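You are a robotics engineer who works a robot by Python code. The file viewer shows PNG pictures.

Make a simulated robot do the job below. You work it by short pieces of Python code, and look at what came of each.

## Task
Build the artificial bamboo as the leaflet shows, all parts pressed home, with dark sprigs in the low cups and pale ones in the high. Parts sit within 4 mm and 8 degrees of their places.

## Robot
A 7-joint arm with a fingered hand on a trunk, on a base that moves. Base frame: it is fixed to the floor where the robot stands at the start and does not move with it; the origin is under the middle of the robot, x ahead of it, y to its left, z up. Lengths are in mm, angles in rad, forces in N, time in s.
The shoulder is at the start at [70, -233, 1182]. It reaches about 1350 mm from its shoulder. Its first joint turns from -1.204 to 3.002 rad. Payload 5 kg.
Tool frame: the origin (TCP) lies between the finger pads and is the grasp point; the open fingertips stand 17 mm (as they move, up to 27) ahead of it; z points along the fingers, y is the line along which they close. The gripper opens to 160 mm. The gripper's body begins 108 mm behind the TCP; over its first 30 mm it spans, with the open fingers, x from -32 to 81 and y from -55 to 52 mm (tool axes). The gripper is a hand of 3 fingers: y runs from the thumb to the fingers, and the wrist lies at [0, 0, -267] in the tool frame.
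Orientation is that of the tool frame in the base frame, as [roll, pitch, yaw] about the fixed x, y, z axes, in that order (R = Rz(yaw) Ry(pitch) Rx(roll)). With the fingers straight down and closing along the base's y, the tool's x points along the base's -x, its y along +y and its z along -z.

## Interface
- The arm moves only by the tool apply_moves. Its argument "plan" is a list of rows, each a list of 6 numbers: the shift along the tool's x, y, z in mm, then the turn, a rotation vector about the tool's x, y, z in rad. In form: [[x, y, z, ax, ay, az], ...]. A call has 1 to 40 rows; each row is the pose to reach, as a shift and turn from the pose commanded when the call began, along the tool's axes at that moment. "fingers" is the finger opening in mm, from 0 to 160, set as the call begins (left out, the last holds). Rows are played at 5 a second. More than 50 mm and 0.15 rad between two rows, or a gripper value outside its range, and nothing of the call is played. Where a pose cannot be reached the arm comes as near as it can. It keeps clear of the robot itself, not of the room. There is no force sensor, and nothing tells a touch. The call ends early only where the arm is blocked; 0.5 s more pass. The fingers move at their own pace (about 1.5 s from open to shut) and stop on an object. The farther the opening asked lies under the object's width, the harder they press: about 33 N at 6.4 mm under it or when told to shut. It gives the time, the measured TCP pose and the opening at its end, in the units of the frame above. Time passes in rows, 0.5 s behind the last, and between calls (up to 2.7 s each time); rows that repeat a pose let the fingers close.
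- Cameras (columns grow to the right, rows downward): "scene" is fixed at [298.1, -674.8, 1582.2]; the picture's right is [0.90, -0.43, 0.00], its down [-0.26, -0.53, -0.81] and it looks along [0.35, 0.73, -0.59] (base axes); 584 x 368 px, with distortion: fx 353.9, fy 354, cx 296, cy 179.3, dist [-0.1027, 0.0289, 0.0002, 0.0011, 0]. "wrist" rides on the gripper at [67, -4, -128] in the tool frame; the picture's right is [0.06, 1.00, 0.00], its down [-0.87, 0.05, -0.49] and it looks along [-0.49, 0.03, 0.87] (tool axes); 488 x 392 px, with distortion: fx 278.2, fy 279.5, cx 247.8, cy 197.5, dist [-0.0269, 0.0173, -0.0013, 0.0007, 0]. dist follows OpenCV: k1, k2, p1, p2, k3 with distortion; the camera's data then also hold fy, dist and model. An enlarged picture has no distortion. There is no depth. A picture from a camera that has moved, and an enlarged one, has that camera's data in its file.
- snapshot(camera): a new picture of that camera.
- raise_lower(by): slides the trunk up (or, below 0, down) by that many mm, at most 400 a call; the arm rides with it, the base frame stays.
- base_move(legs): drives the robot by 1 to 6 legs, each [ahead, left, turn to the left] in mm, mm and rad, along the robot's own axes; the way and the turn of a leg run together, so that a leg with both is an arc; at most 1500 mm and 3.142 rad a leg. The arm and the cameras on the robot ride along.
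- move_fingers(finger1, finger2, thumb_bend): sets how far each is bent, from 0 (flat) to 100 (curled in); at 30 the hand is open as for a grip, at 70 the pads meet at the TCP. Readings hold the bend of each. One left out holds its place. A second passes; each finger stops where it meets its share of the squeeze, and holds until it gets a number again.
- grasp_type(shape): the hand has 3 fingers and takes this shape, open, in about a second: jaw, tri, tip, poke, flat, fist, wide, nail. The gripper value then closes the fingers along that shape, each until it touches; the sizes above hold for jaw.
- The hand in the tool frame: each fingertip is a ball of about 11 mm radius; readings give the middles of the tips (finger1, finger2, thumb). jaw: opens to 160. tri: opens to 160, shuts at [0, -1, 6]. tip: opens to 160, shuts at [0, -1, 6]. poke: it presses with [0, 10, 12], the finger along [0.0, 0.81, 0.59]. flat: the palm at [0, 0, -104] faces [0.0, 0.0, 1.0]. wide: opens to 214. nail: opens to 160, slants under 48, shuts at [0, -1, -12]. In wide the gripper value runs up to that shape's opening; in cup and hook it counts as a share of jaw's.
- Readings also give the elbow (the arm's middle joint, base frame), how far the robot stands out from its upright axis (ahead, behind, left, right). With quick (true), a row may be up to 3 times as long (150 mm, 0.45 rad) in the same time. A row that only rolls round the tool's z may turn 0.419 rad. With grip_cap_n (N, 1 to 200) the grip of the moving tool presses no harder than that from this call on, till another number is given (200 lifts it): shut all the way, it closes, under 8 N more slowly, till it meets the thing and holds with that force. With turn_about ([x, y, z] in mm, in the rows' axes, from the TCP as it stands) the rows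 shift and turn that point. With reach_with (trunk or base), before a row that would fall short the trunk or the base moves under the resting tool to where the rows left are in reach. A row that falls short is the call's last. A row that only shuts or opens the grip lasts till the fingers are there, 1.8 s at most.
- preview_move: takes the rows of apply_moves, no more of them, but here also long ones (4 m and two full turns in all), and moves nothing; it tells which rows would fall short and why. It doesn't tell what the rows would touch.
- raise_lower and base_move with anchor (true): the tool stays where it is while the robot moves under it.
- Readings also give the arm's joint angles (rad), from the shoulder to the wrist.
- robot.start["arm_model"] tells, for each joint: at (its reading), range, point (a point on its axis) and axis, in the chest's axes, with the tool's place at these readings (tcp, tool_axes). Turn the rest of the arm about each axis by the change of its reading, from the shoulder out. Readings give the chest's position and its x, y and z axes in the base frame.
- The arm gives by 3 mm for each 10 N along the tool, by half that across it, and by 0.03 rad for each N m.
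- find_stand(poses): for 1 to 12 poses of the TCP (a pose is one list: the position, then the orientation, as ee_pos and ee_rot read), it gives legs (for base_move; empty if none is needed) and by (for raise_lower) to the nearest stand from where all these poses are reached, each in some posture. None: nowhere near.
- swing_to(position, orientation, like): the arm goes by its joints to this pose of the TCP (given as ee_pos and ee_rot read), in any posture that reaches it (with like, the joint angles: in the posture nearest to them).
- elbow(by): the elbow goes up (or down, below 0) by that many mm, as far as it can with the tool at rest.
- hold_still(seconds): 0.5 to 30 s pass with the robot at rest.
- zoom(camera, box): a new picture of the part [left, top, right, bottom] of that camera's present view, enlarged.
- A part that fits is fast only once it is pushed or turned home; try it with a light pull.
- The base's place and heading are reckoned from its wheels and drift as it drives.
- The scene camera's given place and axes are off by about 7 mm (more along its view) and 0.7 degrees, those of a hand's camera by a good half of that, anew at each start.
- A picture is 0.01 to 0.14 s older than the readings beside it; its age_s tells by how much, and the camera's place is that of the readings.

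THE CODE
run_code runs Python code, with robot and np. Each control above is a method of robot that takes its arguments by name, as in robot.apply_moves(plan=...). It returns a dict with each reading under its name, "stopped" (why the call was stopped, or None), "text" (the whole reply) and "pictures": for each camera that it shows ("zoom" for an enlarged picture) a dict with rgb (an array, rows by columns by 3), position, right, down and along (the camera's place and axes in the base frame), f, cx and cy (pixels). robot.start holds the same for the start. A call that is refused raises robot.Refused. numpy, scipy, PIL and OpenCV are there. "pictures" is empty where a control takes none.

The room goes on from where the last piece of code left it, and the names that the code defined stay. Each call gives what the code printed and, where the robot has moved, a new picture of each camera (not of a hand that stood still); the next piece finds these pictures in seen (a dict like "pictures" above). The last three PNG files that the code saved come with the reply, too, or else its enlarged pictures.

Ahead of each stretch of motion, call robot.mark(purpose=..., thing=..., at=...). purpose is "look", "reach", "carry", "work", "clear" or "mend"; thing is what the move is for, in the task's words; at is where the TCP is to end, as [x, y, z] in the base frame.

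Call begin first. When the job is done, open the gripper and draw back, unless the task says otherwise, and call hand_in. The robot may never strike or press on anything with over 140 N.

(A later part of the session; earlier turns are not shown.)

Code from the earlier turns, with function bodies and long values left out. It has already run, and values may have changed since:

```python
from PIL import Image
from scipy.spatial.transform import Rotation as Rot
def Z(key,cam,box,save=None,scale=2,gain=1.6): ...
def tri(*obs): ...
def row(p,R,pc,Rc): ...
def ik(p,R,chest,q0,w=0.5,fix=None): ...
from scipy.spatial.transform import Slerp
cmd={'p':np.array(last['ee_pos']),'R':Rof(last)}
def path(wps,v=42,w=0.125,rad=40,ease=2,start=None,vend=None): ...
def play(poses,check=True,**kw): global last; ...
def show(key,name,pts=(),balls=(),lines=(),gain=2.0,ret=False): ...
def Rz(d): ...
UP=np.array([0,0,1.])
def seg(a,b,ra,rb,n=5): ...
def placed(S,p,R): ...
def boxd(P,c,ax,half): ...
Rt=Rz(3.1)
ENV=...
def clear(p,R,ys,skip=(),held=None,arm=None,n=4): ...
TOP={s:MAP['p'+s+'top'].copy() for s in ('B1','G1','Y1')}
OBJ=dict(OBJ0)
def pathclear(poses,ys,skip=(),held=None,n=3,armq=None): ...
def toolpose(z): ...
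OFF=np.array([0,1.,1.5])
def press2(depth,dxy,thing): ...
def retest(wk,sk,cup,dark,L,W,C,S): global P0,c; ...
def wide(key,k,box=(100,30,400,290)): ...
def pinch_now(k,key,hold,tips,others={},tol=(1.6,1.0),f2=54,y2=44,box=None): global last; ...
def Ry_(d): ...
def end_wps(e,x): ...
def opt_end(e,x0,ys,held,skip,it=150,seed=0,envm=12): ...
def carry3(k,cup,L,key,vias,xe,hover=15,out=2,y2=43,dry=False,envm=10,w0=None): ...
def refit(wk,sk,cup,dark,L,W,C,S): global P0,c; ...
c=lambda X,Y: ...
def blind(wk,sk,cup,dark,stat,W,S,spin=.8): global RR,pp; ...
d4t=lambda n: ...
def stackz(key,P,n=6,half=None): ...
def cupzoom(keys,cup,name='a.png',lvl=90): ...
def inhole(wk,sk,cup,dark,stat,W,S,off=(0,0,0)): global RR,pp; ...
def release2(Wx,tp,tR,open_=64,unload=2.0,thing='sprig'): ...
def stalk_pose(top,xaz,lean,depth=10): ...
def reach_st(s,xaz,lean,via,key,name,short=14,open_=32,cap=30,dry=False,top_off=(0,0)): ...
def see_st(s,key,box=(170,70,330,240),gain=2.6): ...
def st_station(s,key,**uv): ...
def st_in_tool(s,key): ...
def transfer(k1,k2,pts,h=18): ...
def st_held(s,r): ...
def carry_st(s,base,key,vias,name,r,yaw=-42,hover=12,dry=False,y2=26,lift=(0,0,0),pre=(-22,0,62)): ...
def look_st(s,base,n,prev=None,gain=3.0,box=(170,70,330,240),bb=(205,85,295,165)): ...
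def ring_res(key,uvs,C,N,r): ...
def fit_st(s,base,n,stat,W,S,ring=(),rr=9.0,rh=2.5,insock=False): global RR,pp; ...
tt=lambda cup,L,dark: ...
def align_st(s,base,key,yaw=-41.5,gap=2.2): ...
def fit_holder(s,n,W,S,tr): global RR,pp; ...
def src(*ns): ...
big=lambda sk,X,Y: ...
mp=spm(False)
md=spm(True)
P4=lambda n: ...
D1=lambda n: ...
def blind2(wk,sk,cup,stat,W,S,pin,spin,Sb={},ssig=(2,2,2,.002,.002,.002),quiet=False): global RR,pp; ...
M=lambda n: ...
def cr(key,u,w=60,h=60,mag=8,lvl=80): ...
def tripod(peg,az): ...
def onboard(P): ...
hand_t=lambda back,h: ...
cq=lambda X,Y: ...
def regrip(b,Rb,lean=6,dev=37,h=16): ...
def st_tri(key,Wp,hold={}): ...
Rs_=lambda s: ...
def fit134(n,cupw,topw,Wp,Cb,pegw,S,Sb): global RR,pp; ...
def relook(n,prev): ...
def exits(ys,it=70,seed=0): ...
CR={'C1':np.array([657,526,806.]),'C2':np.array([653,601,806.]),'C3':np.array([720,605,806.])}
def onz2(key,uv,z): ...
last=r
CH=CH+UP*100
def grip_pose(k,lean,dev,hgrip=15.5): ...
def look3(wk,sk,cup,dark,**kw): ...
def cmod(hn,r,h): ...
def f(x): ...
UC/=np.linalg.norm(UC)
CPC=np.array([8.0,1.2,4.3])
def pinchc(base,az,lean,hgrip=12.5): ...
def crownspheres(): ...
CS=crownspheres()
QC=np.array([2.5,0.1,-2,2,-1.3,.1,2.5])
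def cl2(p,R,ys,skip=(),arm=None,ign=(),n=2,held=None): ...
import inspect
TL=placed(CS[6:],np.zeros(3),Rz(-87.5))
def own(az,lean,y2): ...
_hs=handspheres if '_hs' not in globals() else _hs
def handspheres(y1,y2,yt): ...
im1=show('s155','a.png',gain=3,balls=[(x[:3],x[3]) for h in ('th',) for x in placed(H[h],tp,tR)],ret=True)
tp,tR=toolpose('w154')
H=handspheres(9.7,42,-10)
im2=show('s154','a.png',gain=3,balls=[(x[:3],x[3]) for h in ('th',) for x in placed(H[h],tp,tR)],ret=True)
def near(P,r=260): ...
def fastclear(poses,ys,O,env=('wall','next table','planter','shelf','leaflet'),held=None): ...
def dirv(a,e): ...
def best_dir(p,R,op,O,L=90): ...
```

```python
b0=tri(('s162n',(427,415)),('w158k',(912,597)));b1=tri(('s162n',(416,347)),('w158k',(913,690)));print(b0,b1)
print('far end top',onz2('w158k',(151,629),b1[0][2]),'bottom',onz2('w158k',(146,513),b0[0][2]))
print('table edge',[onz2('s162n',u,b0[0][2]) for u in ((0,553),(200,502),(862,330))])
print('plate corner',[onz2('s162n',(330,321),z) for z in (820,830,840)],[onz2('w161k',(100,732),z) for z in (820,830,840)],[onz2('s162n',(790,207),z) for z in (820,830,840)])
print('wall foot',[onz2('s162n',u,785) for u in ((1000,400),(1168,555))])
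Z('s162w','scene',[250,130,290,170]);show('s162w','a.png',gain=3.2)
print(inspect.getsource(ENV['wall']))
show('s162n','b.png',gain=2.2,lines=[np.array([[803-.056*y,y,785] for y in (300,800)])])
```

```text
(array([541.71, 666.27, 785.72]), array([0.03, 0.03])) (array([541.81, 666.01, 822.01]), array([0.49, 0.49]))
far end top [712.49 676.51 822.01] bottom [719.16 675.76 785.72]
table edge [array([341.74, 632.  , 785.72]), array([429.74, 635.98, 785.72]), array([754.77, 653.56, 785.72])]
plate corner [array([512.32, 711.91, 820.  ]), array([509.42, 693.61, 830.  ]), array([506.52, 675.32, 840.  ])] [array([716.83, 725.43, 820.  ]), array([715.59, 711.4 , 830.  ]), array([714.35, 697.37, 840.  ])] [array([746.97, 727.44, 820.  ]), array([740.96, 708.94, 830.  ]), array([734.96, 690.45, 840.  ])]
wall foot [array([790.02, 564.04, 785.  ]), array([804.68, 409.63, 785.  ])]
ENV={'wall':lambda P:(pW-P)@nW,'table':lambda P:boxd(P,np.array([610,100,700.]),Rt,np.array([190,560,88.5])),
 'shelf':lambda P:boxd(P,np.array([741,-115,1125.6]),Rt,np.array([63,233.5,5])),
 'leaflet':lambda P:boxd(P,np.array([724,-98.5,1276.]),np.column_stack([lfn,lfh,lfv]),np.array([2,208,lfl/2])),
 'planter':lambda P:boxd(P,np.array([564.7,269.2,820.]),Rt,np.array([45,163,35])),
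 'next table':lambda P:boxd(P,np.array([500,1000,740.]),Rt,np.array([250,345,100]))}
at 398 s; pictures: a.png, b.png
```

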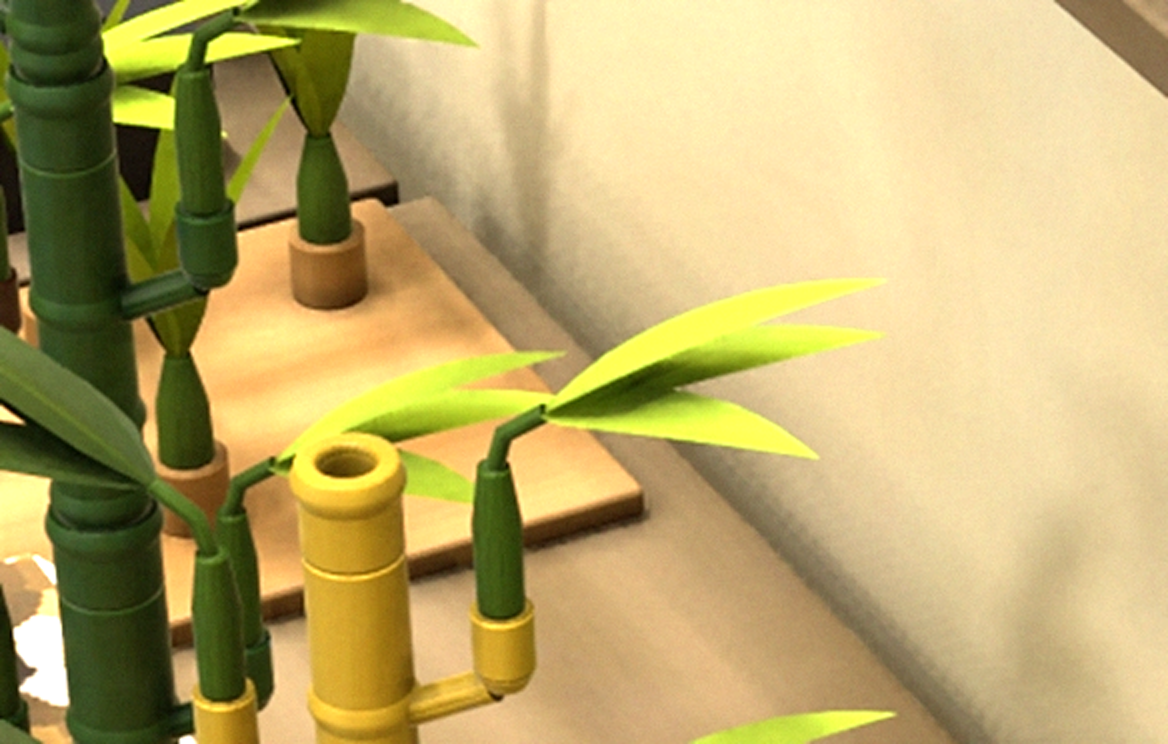

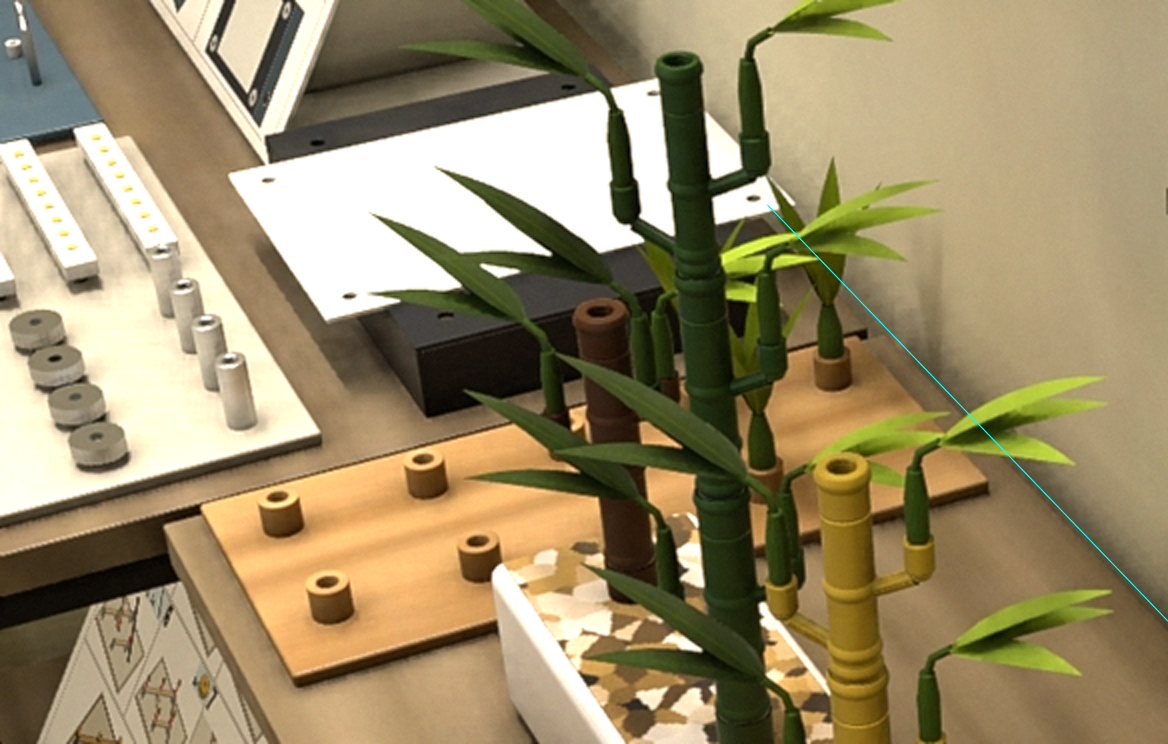

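```python
cb=np.array([541.7,665.5,0])+Rt@np.array([88,140,0])+UP*803
cp=np.array([510,700,0])+Rt@np.array([118,100,0])+UP*815
co=np.array([440,660,0])+Rt@np.array([-70,250,0])+UP*810
ENV['next table']=lambda P:np.minimum.reduce([boxd(P,cb,Rt,np.array([90,140,20])),boxd(P,cp,Rt,np.array([120,100,14])),boxd(P,co,Rt,np.array([80,250,25])),boxd(P,np.array([500,1000,690.]),Rt,np.array([250,355,100]))])
def lst(poses,ys,O,n=4,env=('wall','next table','planter','shelf','leaflet'),held=None):
    from scipy.spatial.distance import cdist
    H=handspheres(*ys);out=[]
    if held is not None: H['held']=held
    for h,S in H.items():
        A=np.vstack([placed(S,p,R) for p,R in poses])
        out+=[(round(float((ENV[e](A[:,:3])-A[:,3]).min()),1),h,e) for e in env]
        out+=[(round(float((cdist(A[:,:3],T[:,:3])-A[:,3:]-T[None,:,3]).min()),1),h,o) for o,T in O.items()]
    return sorted(out)[:n]
for nm,skip,azs in (('C2',[],(172,180,188)),('C1',['C2'],(172,180,188)),('C3',['C1','C2'],(184,192,200))):
    O={o:T for o,T in near(CR[nm]).items() if o not in skip}
    for lean in (30,38,46):
      for az in azs:
        for op in (66,90):
            y=11+op/2;p,R=pinchc(CR[nm],az,lean);print(nm,lean,az,op,lst([(p,R)],(y,y,-y-1),O,n=3,env=('wall','next table','planter','table')))
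```

```text
C2 30 172 66 [(-0.1, 'f2', 'C2'), (9.2, 'f2', 'C3'), (10.0, 'f1', 'C2')]
C2 30 172 90 [(2.0, 'f2', 'C2'), (6.8, 'th', 'table'), (9.4, 'f2', 'C3')]
C2 30 180 66 [(2.5, 'f2', 'C2'), (8.0, 'f1', 'C2'), (10.0, 'th', 'table')]
C2 30 180 90 [(4.4, 'f2', 'C2'), (6.8, 'th', 'table'), (9.2, 'f1', 'next table')]
C2 30 188 66 [(5.8, 'f2', 'C2'), (7.0, 'f1', 'C2'), (10.0, 'th', 'table')]
C2 30 188 90 [(6.8, 'th', 'table'), (7.0, 'f1', 'next table'), (7.5, 'f2', 'C2')]
C2 38 172 66 [(1.5, 'f2', 'C2'), (8.0, 'th', 'table'), (12.8, 'f1', 'C2')]
C2 38 172 90 [(4.1, 'th', 'table'), (5.7, 'f2', 'C2'), (13.3, 'f1', 'next table')]
C2 38 180 66 [(3.0, 'f2', 'C2'), (8.0, 'th', 'table'), (12.1, 'f1', 'C2')]
C2 38 180 90 [(4.1, 'th', 'table'), (4.4, 'f2', 'C2'), (10.6, 'f1', 'next table')]
C2 38 188 66 [(2.0, 'f2', 'C2'), (8.0, 'th', 'table'), (12.6, 'f1', 'C2')]
C2 38 188 90 [(3.2, 'f2', 'C2'), (4.1, 'th', 'table'), (6.4, 'th', 'h_C1')]
C2 46 172 66 [(2.8, 'f2', 'C2'), (6.2, 'th', 'table'), (16.3, 'f2', 'C3')]
C2 46 172 90 [(1.7, 'th', 'table'), (4.2, 'f2', 'C2'), (14.1, 'f1', 'next table')]
C2 46 180 66 [(1.0, 'f2', 'C2'), (6.2, 'th', 'table'), (16.2, 'f1', 'next table')]
C2 46 180 90 [(1.7, 'th', 'table'), (3.9, 'f2', 'C2'), (10.9, 'th', 'h_C1')]
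C2 46 188 66 [(-0.7, 'f2', 'C2'), (6.2, 'th', 'table'), (13.5, 'th', 'C1')]
C2 46 188 90 [(1.7, 'th', 'table'), (2.0, 'f2', 'C2'), (5.0, 'th', 'h_C1')]
C1 30 172 66 [(-0.1, 'f2', 'C1'), (10.0, 'f1', 'C1'), (10.0, 'th', 'table')]
C1 30 172 90 [(2.0, 'f2', 'C1'), (6.8, 'th', 'table'), (9.3, 'f2', 'C3')]
C1 30 180 66 [(2.5, 'f2', 'C1'), (8.0, 'f1', 'C1'), (8.9, 'th', 'planter')]
C1 30 180 90 [(3.3, 'th', 'planter'), (4.4, 'f2', 'C1'), (6.8, 'th', 'table')]
C1 30 188 66 [(5.8, 'f2', 'C1'), (7.0, 'f1', 'C1'), (7.3, 'th', 'planter')]
C1 30 188 90 [(2.0, 'th', 'planter'), (6.8, 'th', 'table'), (7.5, 'f2', 'C1')]
C1 38 172 66 [(1.5, 'f2', 'C1'), (8.0, 'th', 'table'), (12.8, 'f1', 'C1')]
C1 38 172 90 [(4.1, 'th', 'table'), (5.7, 'f2', 'C1'), (11.5, 'f2', 'C3')]
C1 38 180 66 [(3.0, 'f2', 'C1'), (8.0, 'th', 'table'), (8.3, 'th', 'planter')]
C1 38 180 90 [(3.0, 'th', 'planter'), (4.1, 'th', 'table'), (4.4, 'f2', 'C1')]
C1 38 188 66 [(2.0, 'f2', 'C1'), (4.8, 'th', 'planter'), (8.0, 'th', 'table')]
C1 38 188 90 [(-0.6, 'th', 'planter'), (3.2, 'f2', 'C1'), (4.1, 'th', 'table')]
C1 46 172 66 [(2.8, 'f2', 'C1'), (6.2, 'th', 'table'), (17.4, 'th', 'planter')]
C1 46 172 90 [(1.7, 'th', 'table'), (4.2, 'f2', 'C1'), (12.8, 'th', 'planter')]
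C1 46 180 66 [(1.0, 'f2', 'C1'), (6.2, 'th', 'table'), (8.2, 'th', 'planter')]
C1 46 180 90 [(1.7, 'th', 'table'), (3.1, 'th', 'planter'), (3.9, 'f2', 'C1')]
C1 46 188 66 [(-0.7, 'f2', 'C1'), (-0.4, 'palm', 'd6'), (3.2, 'th', 'planter')]
C1 46 188 90 [(-2.1, 'th', 'planter'), (-0.4, 'palm', 'd6'), (1.7, 'th', 'table')]
C3 30 184 66 [(0.8, 'f2', 'wall'), (4.1, 'f2', 'C3'), (7.3, 'f1', 'C3')]
C3 30 184 90 [(-4.4, 'f2', 'wall'), (5.9, 'f2', 'C3'), (6.8, 'th', 'table')]
C3 30 192 66 [(4.7, 'f2', 'wall'), (5.6, 'f2', 'C3'), (6.9, 'f1', 'C3')]
C3 30 192 90 [(0.9, 'f2', 'wall'), (6.8, 'th', 'table'), (6.9, 'f2', 'C3')]
C3 30 200 66 [(3.8, 'f2', 'C3'), (7.7, 'f1', 'C3'), (9.2, 'f2', 'wall')]
C3 30 200 90 [(5.0, 'f2', 'C3'), (6.2, 'f1', 'next table'), (6.8, 'th', 'table')]
C3 38 184 66 [(2.4, 'f2', 'C3'), (4.0, 'f2', 'wall'), (8.0, 'th', 'table')]
C3 38 184 90 [(-0.8, 'f2', 'wall'), (3.7, 'f2', 'C3'), (4.1, 'th', 'table')]
C3 38 192 66 [(1.4, 'f2', 'C3'), (7.8, 'f2', 'wall'), (8.0, 'th', 'table')]
C3 38 192 90 [(3.0, 'f2', 'C3'), (4.1, 'th', 'table'), (4.5, 'f2', 'wall')]
C3 38 200 66 [(-1.0, 'f2', 'C3'), (8.0, 'th', 'table'), (12.2, 'f2', 'wall')]
C3 38 200 90 [(1.9, 'f2', 'C3'), (4.1, 'th', 'table'), (8.2, 'f1', 'next table')]
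C3 46 184 66 [(-0.0, 'f2', 'C3'), (6.2, 'th', 'table'), (7.8, 'f2', 'wall')]
C3 46 184 90 [(1.7, 'th', 'table'), (2.9, 'f2', 'C3'), (3.6, 'f2', 'wall')]
C3 46 192 66 [(-1.1, 'f2', 'C3'), (6.2, 'th', 'table'), (11.5, 'f2', 'wall')]
C3 46 192 90 [(1.4, 'f2', 'C3'), (1.7, 'th', 'table'), (8.8, 'f2', 'wall')]
C3 46 200 66 [(-0.9, 'f2', 'C3'), (6.2, 'th', 'table'), (15.8, 'f2', 'wall')]
C3 46 200 90 [(1.2, 'f2', 'C3'), (1.7, 'th', 'table'), (9.9, 'f1', 'next table')]
at 398 s; pictures: none, as the robot has not moved
```

```python
def handspheres(y1,y2,yt):
    H=_hs(y1,y2,yt)
    for nm,x,y in (('f1',15,y1),('f2',-15,y2)):
        t=(x,y,5.5-max(0,11-y)*1.1);d=(x,max(y,8)+19-max(0,y-35)*.2,-13.5);m=(x,52+.35*y,-55);b=(x,35,-104)
        H[nm]=np.vstack([seg(t,d,10.5,12.5),seg(d,m,12,13,7),[[*m,15]],seg(m,b,13,13.5,8)])
    t=(0,yt,4.5);d=(0,yt-11,-18);m=(0,-49+.6*yt,-48)
    H['th']=np.vstack([seg(t,d,11,13.5),seg(d,m,13,15,6),[[*m,17]],seg(m,(0,-35,-115),14,15,8)])
    return H
def pinchx(base,az,lean,mir=False,hgrip=12.5,cy=0):
    U=UC*[-1 if mir else 1,1,1];C=CPC*[-1 if mir else 1,1,1]+[0,cy,0]
    w=np.cross([0,0,-1.],U);w/=np.linalg.norm(w);w*=np.sign(w[0]);up=np.array([0,0,-1.])
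    a=np.radians(lean);s_=up*np.cos(a)-w*np.sin(a);w2=w*np.cos(a)+up*np.sin(a)
    R=Rz(az)@np.column_stack([w2,np.cross(s_,w2),s_]).T
    return np.array(base)+UP*hgrip-R@C,R
print(np.abs(pinchx(np.zeros(3),180,30)[1]-pinchc(np.zeros(3),180,30)[1]).max())
OW={'own':TL}
for mir in (False,True):
    for lean in (8,16,24,32,40):
        ys=(28,13.5,-11) if mir else (13.5,44,-11)
        print(mir,lean,[f'{az}:%.0f%s'%lst([pinchx(np.zeros(3),az,lean,mir)],ys,OW,n=1,env=())[0][:2] for az in range(126,207,8)])
```

```text
1.1102230246251565e-16
False 8 ['126:5th', '134:5th', '142:3f1', '150:2f1', '158:1f1', '166:3f1', '174:5f1', '182:5th', '190:5th', '198:5th', '206:5th']
False 16 ['126:3f1', '134:2f1', '142:1f1', '150:2f1', '158:4f1', '166:6th', '174:4f2', '182:4f2', '190:4f2', '198:3f1', '206:2f1']
False 24 ['126:3f1', '134:4f1', '142:5f1', '150:5f2', '158:2f2', '166:1f2', '174:1f2', '182:3f2', '190:4f1', '198:3f1', '206:4f1']
False 32 ['126:5f2', '134:3f2', '142:1f2', '150:0f2', '158:0f2', '166:1f2', '174:3f2', '182:5f2', '190:7f2', '198:5f2', '206:3f2']
False 40 ['126:1f2', '134:0f2', '142:-0f2', '150:-0f2', '158:0f2', '166:2f2', '174:4f2', '182:4f2', '190:3f2', '198:1f2', '206:0f2']
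True 8 ['126:4th', '134:4th', '142:4th', '150:4th', '158:4th', '166:3th', '174:2th', '182:3th', '190:4th', '198:4th', '206:4th']
True 16 ['126:3th', '134:4th', '142:4th', '150:4th', '158:4th', '166:4th', '174:4th', '182:2th', '190:2th', '198:3th', '206:4th']
True 24 ['126:4th', '134:4th', '142:4th', '150:4th', '158:4th', '166:4th', '174:4th', '182:5th', '190:4th', '198:4th', '206:4th']
True 32 ['126:5th', '134:5th', '142:5th', '150:5th', '158:5th', '166:5th', '174:5th', '182:5th', '190:5th', '198:5th', '206:5th']
True 40 ['126:6th', '134:6th', '142:6th', '150:6th', '158:6th', '166:6th', '174:6th', '182:6th', '190:6th', '198:6th', '206:6th']
at 398 s; pictures: none, as the robot has not moved
```

```python
def cl3(p,R,ys,O,ign=(),n=3,env=('wall','next table','planter','table','shelf','leaflet')):
    return [x for x in lst([(p,R)],ys,O,n=20,env=env) if not(x[2] in ign and x[1] in ('th','f2'))][:n]
for lean in (16,24):
  for nm,B,skip in [('C2',CR['C2'],['C2']),('C1',CR['C1'],['C1','C2']),('C3',CR['C3'],['C1','C2','C3'])]+[(k,TOP[k],[]) for k in ('B1','G3','Y2')]:
    O={o:T for o,T in near(B).items() if o not in skip};print(lean,nm)
    for az in (90,110,130,150,170,190,210):
        p,R=pinchx(B,az,lean,True);q,e,pts=ik(p,R,CH,np.array([2.5,0.1,-2,2,-1.3,.1,1.8]),w=1)
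        print('    ',az,q.round(2)[[1,4,6]],round(e,1),cl3(p,R,(31,31,-32),O,ign=(nm,'h_'+nm)))
```

```text
2, 'th', 'C1'), (4.4, 'f1', 'next table'), (7.5, 'f2', 'next table')]
     170 [-0.3  -1.08  1.34] 0.0 [(-11.2, 'th', 'C1'), (8.5, 'f1', 'table'), (8.8, 'f2', 'next table')]
     190 [-0.24 -0.95  1.06] 0.0 [(-12.5, 'th', 'C1'), (8.5, 'f1', 'table'), (15.5, 'f2', 'table')]
     210 [-0.19 -0.8   0.75] 0.0 [(-3.8, 'th', 'C1'), (8.5, 'f1', 'table'), (15.5, 'f2', 'table')]
16 C1
     90 [-0.37 -1.47  2.31] 0.0 [(-6.0, 'f1', 'C3'), (3.5, 'f2', 'C3'), (8.5, 'f1', 'table')]
     110 [-0.32 -1.44  2.07] 0.0 [(-1.0, 'f2', 'C3'), (8.5, 'f1', 'table'), (15.3, 'f1', 'h_C2')]
     130 [-0.27 -1.33  1.85] 0.0 [(8.5, 'f1', 'table'), (11.7, 'f2', 'C3'), (12.1, 'f1', 'h_C2')]
     150 [-0.22 -1.21  1.61] 0.0 [(8.5, 'f1', 'table'), (15.5, 'f2', 'table'), (18.6, 'f1', 'h_C1')]
     170 [-0.16 -1.08  1.34] 0.0 [(8.5, 'f1', 'table'), (15.5, 'f2', 'table'), (18.6, 'f1', 'h_C1')]
     190 [-0.11 -0.95  1.03] 0.0 [(8.5, 'f1', 'table'), (15.5, 'f2', 'table'), (18.6, 'f1', 'h_C1')]
     210 [-0.06 -0.82  0.71] 0.0 [(8.5, 'f1', 'table'), (15.5, 'f2', 'table'), (18.6, 'f1', 'h_C1')]
16 C3
     90 [-0.4  -1.47  2.24] 49.9 [(-25.5, 'f2', 'wall'), (-11.3, 'f1', 'wall'), (-4.7, 'palm', 'wall')]
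     110 [-0.4  -1.47  1.93] 34.4 [(-8.9, 'f2', 'wall'), (6.8, 'f1', 'next table'), (8.5, 'f1', 'table')]
     130 [-0.4  -1.47  1.62] 13.7 [(0.1, 'f1', 'next table'), (8.5, 'f1', 'table'), (12.8, 'f2', 'wall')]
     150 [-0.4  -1.23  1.44] 0.0 [(5.1, 'f1', 'next table'), (8.5, 'f1', 'table'), (8.5, 'f2', 'next table')]
     170 [-0.34 -1.05  1.23] 0.0 [(8.5, 'f1', 'table'), (9.6, 'f2', 'next table'), (15.5, 'f2', 'table')]
     190 [-0.28 -0.91  0.96] 0.0 [(8.5, 'f1', 'table'), (9.7, 'th', 'wall'), (12.6, 'f1', 'h_C2')]
     210 [-0.23 -0.75  0.67] 0.0 [(-10.0, 'th', 'wall'), (5.5, 'f1', 'h_C2'), (8.5, 'f1', 'table')]
16 B1
     90 [-0.06 -1.47  2.43] 0.0 [(15.2, 'f2', 'p6'), (15.4, 'th', 'd3'), (16.6, 'f1', 'B1')]
     110 [-0.02 -1.47  2.17] 0.0 [(-5.6, 'th', 'd3'), (14.1, 'f1', 'd6'), (16.9, 'f1', 'B1')]
     130 [ 0.03 -1.39  1.92] 0.0 [(-16.9, 'th', 'd3'), (2.2, 'f1', 'd6'), (15.7, 'palm', 'd2')]
     150 [ 0.08 -1.29  1.66] 0.0 [(-10.5, 'th', 'd3'), (-6.6, 'f1', 'd6'), (1.3, 'palm', 'd2')]
     170 [ 0.14 -1.19  1.37] 0.0 [(-11.4, 'palm', 'd2'), (-10.1, 'f1', 'd6'), (8.0, 'th', 'd3')]
     190 [ 0.21 -1.09  1.05] 0.0 [(-16.2, 'palm', 'd2'), (-3.6, 'th', 'p6'), (-0.2, 'f2', 'd6')]
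     210 [ 0.26 -0.98  0.71] 0.0 [(-18.6, 'palm', 'd2'), (-11.6, 'th', 'p6'), (-5.8, 'cam', 'd2')]
16 G3
     90 [ 0.   -1.47  2.11] 0.0 [(14.2, 'f2', 'p2'), (18.9, 'f1', 'G3'), (25.0, 'th', 'd2')]
     110 [ 0.08 -1.47  1.88] 0.0 [(15.9, 'f1', 'd2'), (19.0, 'f1', 'G3'), (22.0, 'f2', 'p2')]
     130 [ 0.17 -1.47  1.63] 0.0 [(3.9, 'f1', 'd2'), (19.0, 'f1', 'G3'), (27.6, 'th', 'p2')]
     150 [ 0.25 -1.43  1.36] 0.0 [(-5.3, 'f1', 'd2'), (19.0, 'f1', 'G3'), (20.1, 'th', 'p2')]
     170 [ 0.32 -1.32  1.08] 0.0 [(-10.5, 'f1', 'd2'), (8.6, 'th', 'p2'), (12.5, 'f2', 'd2')]
     190 [ 0.38 -1.21  0.78] 0.0 [(-3.1, 'th', 'p2'), (0.9, 'f2', 'd2'), (1.0, 'f1', 'd2')]
     210 [ 0.42 -1.1   0.46] 0.0 [(-12.3, 'th', 'p2'), (-0.9, 'f2', 'd2'), (14.8, 'f1', 'd2')]
16 Y2
     90 [ 0.26 -1.47  2.22] 0.0 [(-14.5, 'f1', 'p3'), (-5.1, 'palm', 'p2'), (-4.7, 'f1', 'p2')]
     110 [ 0.32 -1.47  1.95] 0.0 [(-8.2, 'f2', 'p3'), (-3.5, 'f1', 'p3'), (2.1, 'f2', 'p2')]
     130 [ 0.39 -1.43  1.68] 0.0 [(-1.2, 'f2', 'p3'), (3.7, 'f1', 'd1'), (11.7, 'f2', 'G3')]
     150 [ 0.45 -1.34  1.39] 0.0 [(-5.6, 'f1', 'd1'), (14.4, 'f2', 'p3'), (15.8, 'f2', 'G3')]
     170 [ 0.52 -1.26  1.07] 0.0 [(-10.7, 'f1', 'd1'), (8.7, 'th', 'p1'), (12.2, 'f2', 'd1')]
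     190 [ 0.58 -1.18  0.73] 0.0 [(-3.0, 'th', 'p1'), (0.6, 'f2', 'd1'), (0.9, 'f1', 'd1')]
     210 [ 0.63 -1.1   0.37] 0.0 [(-12.0, 'th', 'p1'), (-1.0, 'f2', 'd1'), (14.8, 'f1', 'd1')]
24 C2
     90 [-0.4  -1.47  2.38] 64.0 [(3.4, 'f1', 'next table'), (3.9, 'f1', 'table'), (12.2, 'f2', 'C3')]
     110 [-0.4  -1.47  2.1 ] 46.3 [(-4.4, 'f1', 'next table'), (3.9, 'f1', 'table'), (14.3, 'f2', 'table')]
     130 [-0.4  -1.47  1.82] 20.6 [(-5.5, 'f1', 'next table'), (3.9, 'f1', 'table'), (8.3, 'f2', 'next table')]
     150 [-0.4  -1.29  1.62] 0.0 [(-2.4, 'th', 'C1'), (-0.2, 'f1', 'next table'), (3.9, 'f1', 'table')]
     170 [-0.32 -1.1   1.41] 0.0 [(-15.2, 'th', 'C1'), (3.9, 'f1', 'table'), (7.4, 'f2', 'next table')]
     190 [-0.23 -0.94  1.13] 0.0 [(-17.5, 'th', 'C1'), (3.9, 'f1', 'table'), (14.3, 'f2', 'table')]
     210 [-0.16 -0.77  0.8 ] 0.0 [(-13.4, 'th', 'C1'), (3.9, 'f1', 'table'), (14.3, 'f2', 'table')]
24 C1
     90 [-0.4  -1.47  2.32] 27.0 [(-1.6, 'f1', 'C3'), (-0.6, 'f2', 'C3'), (3.9, 'f1', 'table')]
     110 [-0.4  -1.47  2.06] 7.8 [(-1.1, 'f2', 'C3'), (3.9, 'f1', 'table'), (10.8, 'f1', 'h_C2')]
     130 [-0.35 -1.38  1.87] 0.0 [(3.9, 'f1', 'table'), (7.1, 'f1', 'h_C2'), (14.3, 'f2', 'table')]
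     150 [-0.27 -1.24  1.67] 0.0 [(3.9, 'f1', 'table'), (14.3, 'f2', 'table'), (16.0, 'f1', 'h_C1')]
     170 [-0.19 -1.09  1.41] 0.0 [(3.9, 'f1', 'table'), (14.3, 'f2', 'table'), (16.0, 'f1', 'h_C1')]
     190 [-0.1  -0.94  1.11] 0.0 [(3.9, 'f1', 'table'), (14.3, 'f2', 'table'), (16.0, 'f1', 'h_C1')]
     210 [-0.02 -0.78  0.76] 0.0 [(3.9, 'f1', 'table'), (14.3, 'f2', 'table'), (16.0, 'f1', 'h_C1')]
24 C3
     90 [-0.4  -1.47  2.27] 80.8 [(-25.9, 'f2', 'wall'), (-11.6, 'f1', 'wall'), (-5.7, 'palm', 'wall')]
     110 [-0.4  -1.47  1.98] 59.7 [(-7.0, 'f2', 'wall'), (3.6, 'f1', 'next table'), (3.9, 'f1', 'table')]
     130 [-0.4  -1.47  1.69] 31.2 [(-4.9, 'f1', 'next table'), (3.9, 'f1', 'table'), (14.2, 'f2', 'wall')]
     150 [-0.4  -1.41  1.41] 0.0 [(0.5, 'f1', 'next table'), (3.9, 'f1', 'table'), (5.7, 'f2', 'next table')]
     170 [-0.35 -1.07  1.3 ] 0.0 [(3.9, 'f1', 'table'), (8.2, 'f2', 'next table'), (12.6, 'f1', 'next table')]
     190 [-0.26 -0.89  1.03] 0.0 [(3.9, 'f1', 'table'), (10.4, 'f1', 'h_C2'), (14.3, 'f2', 'table')]
     210 [-0.18 -0.72  0.72] 0.0 [(-2.6, 'th', 'wall'), (0.2, 'f1', 'h_C2'), (3.9, 'f1', 'table')]
24 B1
     90 [-0.2  -1.47  2.35] 0.0 [(14.3, 'f1', 'B1'), (14.4, 'f2', 'p6'), (22.5, 'th', 'd3')]
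     110 [-0.13 -1.47  2.15] 0.0 [(1.4, 'th', 'd3'), (13.6, 'f1', 'd6'), (14.6, 'f1', 'B1')]
     130 [-0.05 -1.44  1.94] 0.0 [(-16.0, 'th', 'd3'), (1.8, 'f1', 'd6'), (14.8, 'f1', 'B1')]
     150 [ 0.03 -1.32  1.71] 0.0 [(-14.1, 'th', 'd3'), (-8.3, 'f1', 'd6'), (12.3, 'palm', 'd2')]
     170 [ 0.12 -1.2   1.44] 0.0 [(-15.3, 'f1', 'd6'), (-6.9, 'palm', 'd2'), (1.3, 'th', 'd3')]
     190 [ 0.22 -1.08  1.12] 0.0 [(-25.1, 'palm', 'd2'), (-3.8, 'f2', 'd6'), (-3.2, 'th', 'p6')]
     210 [ 0.31 -0.95  0.77] 0.0 [(-29.4, 'palm', 'd2'), (-11.4, 'th', 'p6'), (-1.8, 'f2', 'd6')]
24 G3
     90 [-0.14 -1.47  2.02] 0.0 [(13.4, 'f2', 'p2'), (16.8, 'f1', 'G3'), (25.3, 'th', 'd2')]
     110 [-0.02 -1.47  1.86] 0.0 [(15.3, 'f1', 'd2'), (16.9, 'f1', 'G3'), (21.2, 'f2', 'p2')]
     130 [ 0.11 -1.47  1.66] 0.0 [(3.5, 'f1', 'd2'), (16.9, 'f1', 'G3'), (28.1, 'f2', 'p2')]
     150 [ 0.22 -1.43  1.43] 0.0 [(-7.1, 'f1', 'd2'), (17.0, 'f1', 'G3'), (20.5, 'th', 'p2')]
     170 [ 0.32 -1.3   1.17] 0.0 [(-16.6, 'f1', 'd2'), (9.0, 'th', 'p2'), (10.4, 'f2', 'd2')]
     190 [ 0.42 -1.18  0.86] 0.0 [(-3.3, 'f1', 'd2'), (-2.7, 'th', 'p2'), (-2.6, 'f2', 'd2')]
     210 [ 0.5  -1.06  0.53] 0.0 [(-11.7, 'th', 'p2'), (-2.5, 'f2', 'd2'), (12.5, 'f1', 'd2')]
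24 Y2
     90 [ 0.13 -1.47  2.19] 0.0 [(-17.5, 'f1', 'p3'), (-16.7, 'palm', 'p2'), (-7.9, 'f2', 'p2')]
     110 [ 0.22 -1.47  1.97] 0.0 [(-11.3, 'f2', 'p3'), (-5.9, 'f1', 'p3'), (0.8, 'f2', 'p2')]
     130 [ 0.32 -1.45  1.73] 0.0 [(-1.7, 'f2', 'p3'), (3.2, 'f1', 'd1'), (6.4, 'f2', 'G3')]
     150 [ 0.42 -1.35  1.46] 0.0 [(-7.4, 'f1', 'd1'), (15.7, 'f1', 'Y2'), (16.2, 'f2', 'p3')]
     170 [ 0.52 -1.25  1.15] 0.0 [(-16.9, 'f1', 'd1'), (9.0, 'th', 'p1'), (10.1, 'f2', 'd1')]
     190 [ 0.62 -1.15  0.8 ] 0.0 [(-3.4, 'f1', 'd1'), (-3.0, 'f2', 'd1'), (-2.6, 'th', 'p1')]
     210 [ 0.71 -1.06  0.42] 0.0 [(-11.6, 'th', 'p1'), (-2.7, 'f2', 'd1'), (12.6, 'f1', 'd1')]
at 398 s; pictures: none, as the robot has not moved
```

```python
ENVS=('wall','next table','planter','table','shelf','leaflet')
def best_dir(p,R,ys,O,L=90,s0=10):
    res=[]
    for a in range(105,226,15):
        for e in (15,30,45,60,75):
            c_=lst([(p+dirv(a,e)*s_,R) for s_ in range(s0,L+1,10)],ys,O,n=2,env=ENVS);res.append((c_[0][0]+.1*c_[1][0],c_,a,e))
    res.sort(key=lambda r:-r[0]);return [r[1:] for r in res[:2]]
for nm,skip,azs in (('C2',[],(178,186)),('C1',['C2'],(178,186)),('C3',['C1','C2'],(188,196))):
    O={o:T for o,T in near(CR[nm],200).items() if o not in skip}
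    for az in azs:
        p,R=pinchc(CR[nm],az,33);q,e,pts=ik(p,R,CH,QC,w=1)
        print(nm,az,lst([(p,R)],(44,44,-45),O,n=4,env=ENVS),[x for x in clear(p,R,(44,44,-45),skip,None,pts,n=60) if x[1]=='arm'][:1]);print('     ',best_dir(p,R,(44,44,-45),O))
for nm in ('B1','G3','Y2'):
    for az in (158,166,174,182):
        O=near(TOP[nm],200);p,R=pinchc(TOP[nm],az,33)
        print(nm,az,[x for x in lst([(p,R),(p+UP*20,R)],(13.5,44,-11),O,n=6,env=ENVS) if x[2]!=nm][:2],'open',[x for x in lst([(p,R)],(44,44,-45),O,n=6,env=ENVS)][:2])
```

```text
C2 178 [(3.7, 'f2', 'C2'), (9.2, 'th', 'table'), (12.1, 'f1', 'C2'), (15.3, 'f1', 'next table')] [(61.4, 'arm', 'd2')]
      [([(9.8, 'f2', 'C2'), (14.7, 'f1', 'next table')], 120, 45), ([(10.0, 'f2', 'C2'), (11.1, 'f1', 'next table')], 135, 30)]
C2 186 [(6.5, 'f2', 'C2'), (9.2, 'th', 'table'), (11.4, 'f1', 'C2'), (13.9, 'f1', 'next table')] [(49.2, 'arm', 'd2')]
      [([(11.9, 'f2', 'C2'), (14.2, 'f1', 'next table')], 135, 45), ([(11.6, 'f2', 'C2'), (12.8, 'f1', 'next table')], 150, 30)]
C1 178 [(3.7, 'f2', 'C1'), (6.3, 'th', 'planter'), (9.2, 'th', 'table'), (12.1, 'f1', 'C1')] [(30.7, 'arm', 'd2')]
      [([(11.2, 'f2', 'C1'), (11.8, 'th', 'table')], 135, 15), ([(10.4, 'f2', 'C3'), (11.8, 'th', 'table')], 120, 15)]
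C1 186 [(1.5, 'th', 'planter'), (6.5, 'f2', 'C1'), (9.2, 'th', 'table'), (11.4, 'f1', 'C1')] [(17.9, 'arm', 'd2')]
      [([(7.6, 'th', 'planter'), (11.8, 'th', 'table')], 120, 15), ([(6.9, 'th', 'planter'), (11.6, 'f2', 'C3')], 120, 30)]
C3 188 [(3.8, 'f2', 'wall'), (6.9, 'f2', 'C3'), (9.2, 'th', 'table'), (11.3, 'f1', 'C3')] [(25.3, 'arm', 'd2')]
      [([(11.0, 'f2', 'wall'), (11.4, 'f2', 'C3')], 150, 30), ([(10.0, 'f2', 'C3'), (12.0, 'f2', 'wall')], 165, 30)]
C3 196 [(4.8, 'f2', 'C3'), (7.9, 'f2', 'wall'), (9.2, 'th', 'table'), (11.6, 'f1', 'C3')] [(16.4, 'arm', 'd2')]
      [([(12.5, 'f2', 'C3'), (12.6, 'f2', 'wall')], 135, 45), ([(11.4, 'f2', 'C3'), (13.8, 'f2', 'wall')], 150, 45)]
B1 158 [(6.1, 'th', 'd3'), (12.0, 'th', 'p6')] open [(5.6, 'th', 'd5'), (23.0, 'f2', 'p6')]
B1 166 [(-0.4, 'th', 'd3'), (10.1, 'th', 'p6')] open [(3.7, 'th', 'd5'), (16.2, 'th', 'd3')]
B1 174 [(-4.7, 'th', 'd3'), (8.1, 'th', 'p6')] open [(4.3, 'th', 'd5'), (6.2, 'th', 'd3')]
B1 182 [(-9.4, 'th', 'd3'), (0.9, 'palm', 'd2')] open [(-3.2, 'th', 'd3'), (6.1, 'palm', 'd3')]
G3 158 [(12.4, 'th', 'p2'), (19.6, 'f1', 'p2')] open [(22.1, 'f2', 'p2'), (28.1, 'th', 'G3')]
G3 166 [(10.4, 'th', 'p2'), (21.0, 'f1', 'p2')] open [(27.3, 'f2', 'p2'), (28.1, 'th', 'G3')]
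G3 174 [(8.5, 'th', 'p2'), (22.2, 'f1', 'p2')] open [(28.0, 'th', 'G3'), (31.4, 'f1', 'G3')]
G3 182 [(6.5, 'th', 'p2'), (21.3, 'f1', 'd2')] open [(28.0, 'th', 'G3'), (28.4, 'th', 'p2')]
Y2 158 [(2.9, 'f2', 'p2'), (12.3, 'th', 'p1')] open [(-4.7, 'f1', 'p3'), (13.4, 'f2', 'p2')]
Y2 166 [(3.9, 'f2', 'p2'), (9.9, 'f2', 'p3')] open [(-2.4, 'f1', 'p3'), (9.9, 'f2', 'p3')]
Y2 174 [(6.0, 'f2', 'p2'), (6.5, 'f2', 'p3')] open [(1.3, 'f1', 'p3'), (6.5, 'f2', 'p3')]
Y2 182 [(5.2, 'f2', 'p3'), (6.4, 'th', 'p1')] open [(5.2, 'f2', 'p3'), (6.4, 'f1', 'p3')]
at 398 s; pictures: none, as the robot has not moved
```

```python
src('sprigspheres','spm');print(mp,md)
show('s162n','a.png',gain=2.2,balls=[(x[:3],x[3]) for o in ('p3','d3','p1','p2') for x in OBJ[o]])
show('w162','b.png',gain=2.6,balls=[(x[:3],x[3]) for o in ('p2','d2') for x in OBJ[o]])
```

```text
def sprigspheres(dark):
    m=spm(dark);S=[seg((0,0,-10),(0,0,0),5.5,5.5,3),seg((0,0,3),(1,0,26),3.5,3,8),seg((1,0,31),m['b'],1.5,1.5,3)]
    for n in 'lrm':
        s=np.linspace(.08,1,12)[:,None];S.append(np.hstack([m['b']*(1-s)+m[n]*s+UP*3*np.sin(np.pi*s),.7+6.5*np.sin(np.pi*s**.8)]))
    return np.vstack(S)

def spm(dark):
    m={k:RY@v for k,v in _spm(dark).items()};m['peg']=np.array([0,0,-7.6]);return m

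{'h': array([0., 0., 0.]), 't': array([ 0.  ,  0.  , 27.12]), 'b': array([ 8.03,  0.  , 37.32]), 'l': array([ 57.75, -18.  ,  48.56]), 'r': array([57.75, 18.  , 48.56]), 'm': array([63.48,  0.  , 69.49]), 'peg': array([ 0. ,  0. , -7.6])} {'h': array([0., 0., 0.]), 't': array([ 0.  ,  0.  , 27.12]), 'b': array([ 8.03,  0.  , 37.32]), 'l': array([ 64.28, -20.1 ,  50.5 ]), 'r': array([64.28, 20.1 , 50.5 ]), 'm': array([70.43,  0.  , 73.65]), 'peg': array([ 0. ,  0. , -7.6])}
at 398 s; pictures: a.png, b.png
```

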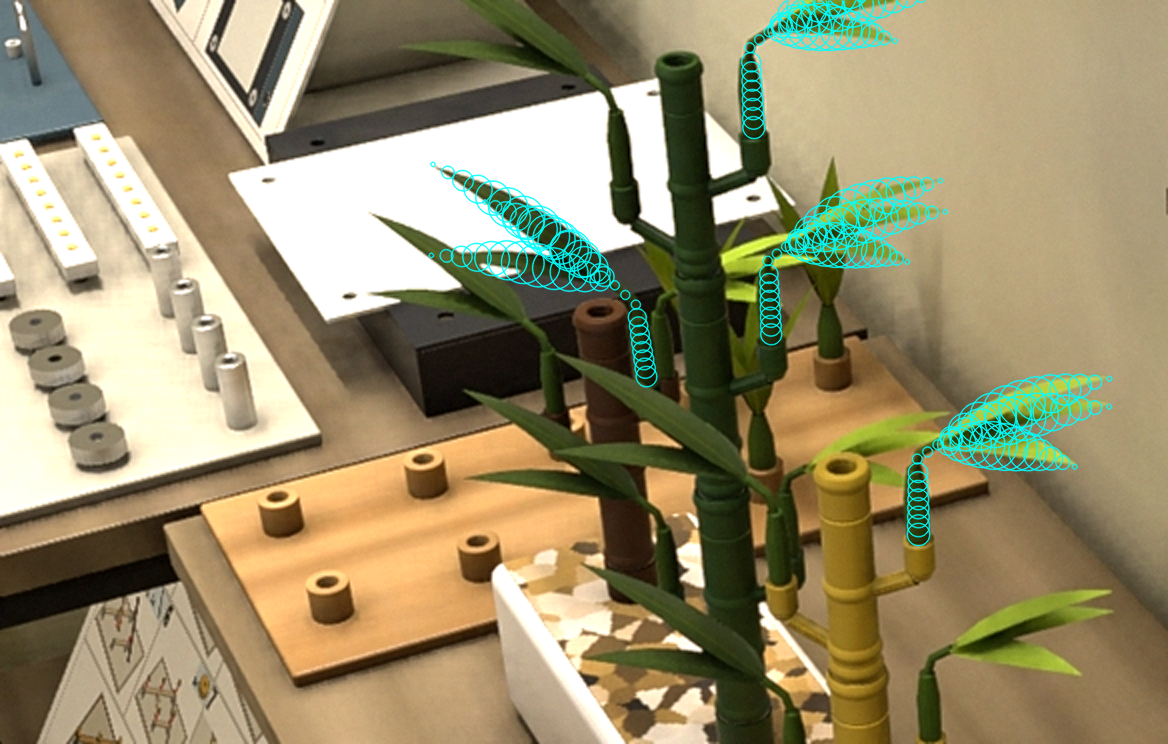

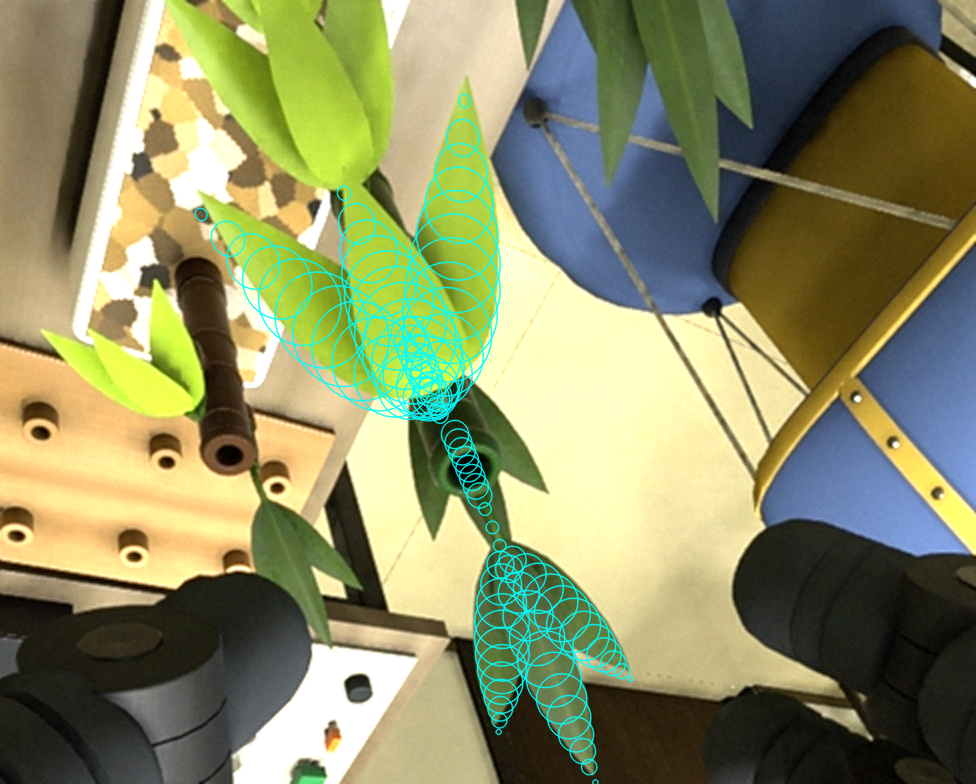

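```python
def score(nm,skip,top,lean,az,y2,roll=12,hg=13,yo=None):
    O={o:T for o,T in near(CR[nm],170).items() if o not in skip+[nm,'h_'+nm]};yo=yo or y2
    P=pinchc(CR[nm],az,lean,hg);a=lst([P],(yo,y2,-yo-1),O,n=1,env=ENVS)[0]
    ow=min([x for x in lst([pinchc(np.zeros(3),az-r_,lean,hg) for r_ in (0,roll,roll+5)],(13.5,y2,-11),OW,n=9,env=()) if x[1]!='th'])
    O2={o:T for o,T in near(TOP[top],170).items() if o!=top}
    ps=[pinchc(TOP[top]+UP*h,az-roll+d,lean,hg) for h in (0,12,24) for d in (-3,3)]
    b=lst(ps,(13.5,y2,-11),O2,n=1,env=ENVS)[0];c_=lst(ps[:2],(26,y2,-27),O2,n=1,env=ENVS)[0]
    return min(a[0],ow[0]+3,b[0],c_[0]),a,ow,b,c_
for nm,skip,top in (('C2',[],'B1'),('C2',[],'Y2'),('C1',['C2'],'B1'),('C1',['C2'],'Y2'),('C3',['C1','C2'],'G3')):
    res=[]
    for lean in (28,34,40,46):
        for az in (range(150,191,8) if nm!='C3' else range(184,209,8)):
            for y2 in ((44,56,70) if nm!='C3' else (36,44,52)):
                res.append((score(nm,skip,top,lean,az,y2,yo=min(y2,44)),lean,az,y2))
    res.sort(key=lambda r:-r[0][0]);print(nm,top)
    for r_ in res[:5]:
        q,e,_=ik(*pinchc(CR[nm],r_[2],r_[1]),CH,QC,w=1);q2,e2,_=ik(*pinchc(TOP[top],r_[2]-12,r_[1]),CH,QC,w=1)
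        print('   ',r_[1:],r_[0][1:],round(e,1),round(e2,1),q[[1,4]].round(2),q2[[4,6]].round(2))
```

```text
C2 B1
    (40, 166, 70) ((8.0, 'th', 'table'), (6.9, 'f2', 'own'), (10.4, 'th', 'd3'), (13.7, 'th', 'd5')) 0.0 0.0 [-0.4  -1.25] [-1.39  2.87]
    (46, 166, 56) ((6.7, 'th', 'table'), (4.3, 'f2', 'own'), (12.4, 'th', 'p6'), (11.0, 'th', 'd5')) 0.0 0.0 [-0.4 -1.4] [-1.42  2.93]
    (46, 166, 70) ((6.7, 'th', 'table'), (8.1, 'f1', 'own'), (12.4, 'th', 'p6'), (11.0, 'th', 'd5')) 0.0 0.0 [-0.4 -1.4] [-1.42  2.93]
    (40, 166, 56) ((8.0, 'th', 'table'), (3.5, 'f2', 'own'), (10.4, 'th', 'd3'), (13.7, 'th', 'd5')) 0.0 0.0 [-0.4  -1.25] [-1.39  2.87]
    (34, 166, 70) ((9.5, 'f2', 'C3'), (5.5, 'f2', 'own'), (6.0, 'th', 'd3'), (16.9, 'th', 'd5')) 0.0 0.0 [-0.37 -1.22] [-1.36  2.81]
C2 Y2
    (46, 182, 56) ((6.7, 'th', 'table'), (5.5, 'f2', 'own'), (7.0, 'f2', 'p2'), (7.2, 'f2', 'p3')) 0.0 0.0 [-0.33 -1.11] [-1.29  2.47]
    (40, 190, 44) ((8.0, 'th', 'table'), (2.9, 'f2', 'own'), (6.8, 'th', 'p1'), (9.6, 'f2', 'p3')) 0.0 0.0 [-0.24 -1.  ] [-1.22  2.24]
    (46, 182, 44) ((6.7, 'th', 'table'), (2.7, 'f2', 'own'), (8.8, 'th', 'p1'), (13.6, 'f2', 'p3')) 0.0 0.0 [-0.33 -1.11] [-1.29  2.47]
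    (34, 190, 44) ((9.5, 'th', 'table'), (2.6, 'f2', 'own'), (6.2, 'f2', 'p3'), (6.2, 'f2', 'p3')) 0.0 0.0 [-0.22 -1.  ] [-1.22  2.18]
    (46, 174, 56) ((6.7, 'th', 'table'), (5.4, 'f2', 'own'), (5.5, 'f2', 'p2'), (10.5, 'f2', 'p3')) 0.0 0.0 [-0.39 -1.19] [-1.34  2.61]
C1 B1
    (40, 158, 70) ((6.9, 'f2', 'C3'), (5.8, 'f2', 'own'), (14.3, 'th', 'p6'), (21.2, 'th', 'd5')) 0.0 0.0 [-0.33 -1.3 ] [-1.45  2.94]
    (40, 150, 70) ((6.8, 'f1', 'C3'), (5.7, 'f2', 'own'), (15.8, 'f1', 'p6'), (19.9, 'f1', 'p6')) 0.0 1.6 [-0.38 -1.36] [-1.47  3.  ]
    (46, 150, 56) ((6.7, 'th', 'table'), (3.9, 'f2', 'own'), (15.8, 'f1', 'p6'), (20.3, 'f1', 'p6')) 0.8 9.9 [-0.4  -1.47] [-1.47  3.  ]
    (46, 150, 70) ((6.7, 'th', 'table'), (7.1, 'f2', 'own'), (15.8, 'f1', 'p6'), (20.3, 'f1', 'p6')) 0.8 9.9 [-0.4  -1.47] [-1.47  3.  ]
    (46, 158, 56) ((6.7, 'th', 'table'), (3.8, 'f2', 'own'), (14.3, 'th', 'p6'), (19.9, 'th', 'd5')) 0.0 0.0 [-0.38 -1.33] [-1.47  2.99]
C1 Y2
    (46, 174, 56) ((6.7, 'th', 'table'), (5.4, 'f2', 'own'), (5.5, 'f2', 'p2'), (10.5, 'f2', 'p3')) 0.0 0.0 [-0.27 -1.19] [-1.34  2.61]
    (28, 158, 44) ((4.4, 'f1', 'C3'), (1.0, 'f2', 'own'), (4.0, 'f1', 'p2'), (7.4, 'f1', 'p3')) 0.0 0.0 [-0.24 -1.25] [-1.4   2.63]
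    (46, 174, 44) ((6.7, 'th', 'table'), (1.0, 'f2', 'own'), (10.5, 'f2', 'p2'), (13.2, 'f1', 'p3')) 0.0 0.0 [-0.27 -1.19] [-1.34  2.61]
    (46, 166, 56) ((6.7, 'th', 'table'), (4.3, 'f2', 'own'), (3.7, 'f2', 'p2'), (10.6, 'f1', 'p3')) 0.0 0.0 [-0.33 -1.26] [-1.39  2.73]
    (34, 150, 44) ((3.5, 'f1', 'C3'), (0.6, 'f2', 'own'), (3.6, 'f1', 'p2'), (7.7, 'f1', 'p3')) 0.0 0.0 [-0.32 -1.33] [-1.46  2.79]
C3 G3
    (40, 192, 52) ((6.5, 'f2', 'wall'), (4.2, 'f2', 'own'), (6.4, 'th', 'p2'), (13.2, 'th', 'p2')) 0.0 0.0 [-0.23 -0.92] [-1.24  2.25]
    (46, 192, 52) ((6.7, 'th', 'table'), (3.3, 'f2', 'own'), (6.5, 'th', 'p2'), (12.5, 'th', 'p2')) 0.0 0.0 [-0.24 -0.92] [-1.24  2.31]
    (34, 192, 44) ((6.1, 'f2', 'wall'), (3.1, 'f2', 'own'), (6.4, 'th', 'p2'), (13.8, 'th', 'p2')) 0.0 0.0 [-0.22 -0.93] [-1.25  2.19]
    (46, 184, 44) ((6.7, 'th', 'table'), (2.5, 'f2', 'own'), (8.4, 'th', 'p2'), (15.7, 'th', 'p2')) 0.0 0.0 [-0.3  -1.02] [-1.31  2.44]
    (40, 192, 44) ((8.0, 'th', 'table'), (2.4, 'f2', 'own'), (6.4, 'th', 'p2'), (13.2, 'th', 'p2')) 0.0 0.0 [-0.23 -0.92] [-1.24  2.25]
at 398 s; pictures: none, as the robot has not moved
```

```python
HG=13
def cr_app(nm,az,lean,op,skip):
    y=11+op/2;O={o:T for o,T in near(CR[nm],200).items() if o not in skip}
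    p,R=pinchc(CR[nm],az,lean,HG);print(lst([(p,R)],(y,y,-y-1),O,n=5,env=ENVS));print(best_dir(p,R,(y,y,-y-1),O,L=100))
def reach_cr(nm,az,lean,op,ad,via,key,short=22,cap=22,dry=False,back=95):
    p,R=pinchc(CR[nm],az,lean,HG);d=dirv(*ad);sl=Slerp([0,1],Rot.from_matrix([cmd['R'],R]))
    w=[(np.array(v,float),sl(f).as_matrix() if np.isscalar(f) else f) for v,f in via]+[(p+d*back,R),(p+d*short,R,26)]
    st_=(cmd['p']+OFF,cmd['R']);ps=path(w,start=st_);y=11+op/2
    cl=pathclear(path(w,start=st_,v=15,w=.05,ease=5)[2:],(y,y,-y-1),n=8,armq=np.array(last['joint angles']));print(len(ps),cl)
    if dry or cl[0][0]<6:
        pv=robot.preview_move(plan=[row(a-OFF,b,cmd['p'],cmd['R']) for a,b in ps]);print('DRY',pv['text'][:500]);return False
    robot.mark(purpose='reach',thing='crown',at=list(p))
    play([(a-OFF,b) for a,b in ps],fingers=op,grip_cap_n=cap);return True
cr_app('C2',182,43,80,[])
reach_cr('C2',182,43,80,(135,40),[((535,300,1225),.2),((490,430,1150),.65),((520,580,990),.97)],'w163',dry=True)
```

```text
[(4.8, 'f2', 'C2'), (4.9, 'th', 'table'), (12.7, 'th', 'h_C1'), (13.4, 'f1', 'next table'), (15.4, 'th', 'C1')]
[([(11.9, 'th', 'table'), (13.6, 'f2', 'C2')], 135, 45), ([(11.9, 'th', 'table'), (12.9, 'f1', 'next table')], 120, 45)]
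29 [(1.8, 'th', 'd2'), (14.8, 'f1', 'next table'), (19.0, 'th', 'table'), (19.6, 'th', 'd6'), (19.7, 'f2', 'C2'), (28.9, 'th', 'C2'), (31.0, 'f2', 'C3'), (31.1, 'th', 'h_C2')]
DRY every row is in reach
fingertips at the last pose, as now bent (base frame): [[656.0, 653.0, 843.0], [676.0, 639.0, 860.0], [634.0, 571.0, 821.0]]
at 398 s; pictures: scene, wrist
```

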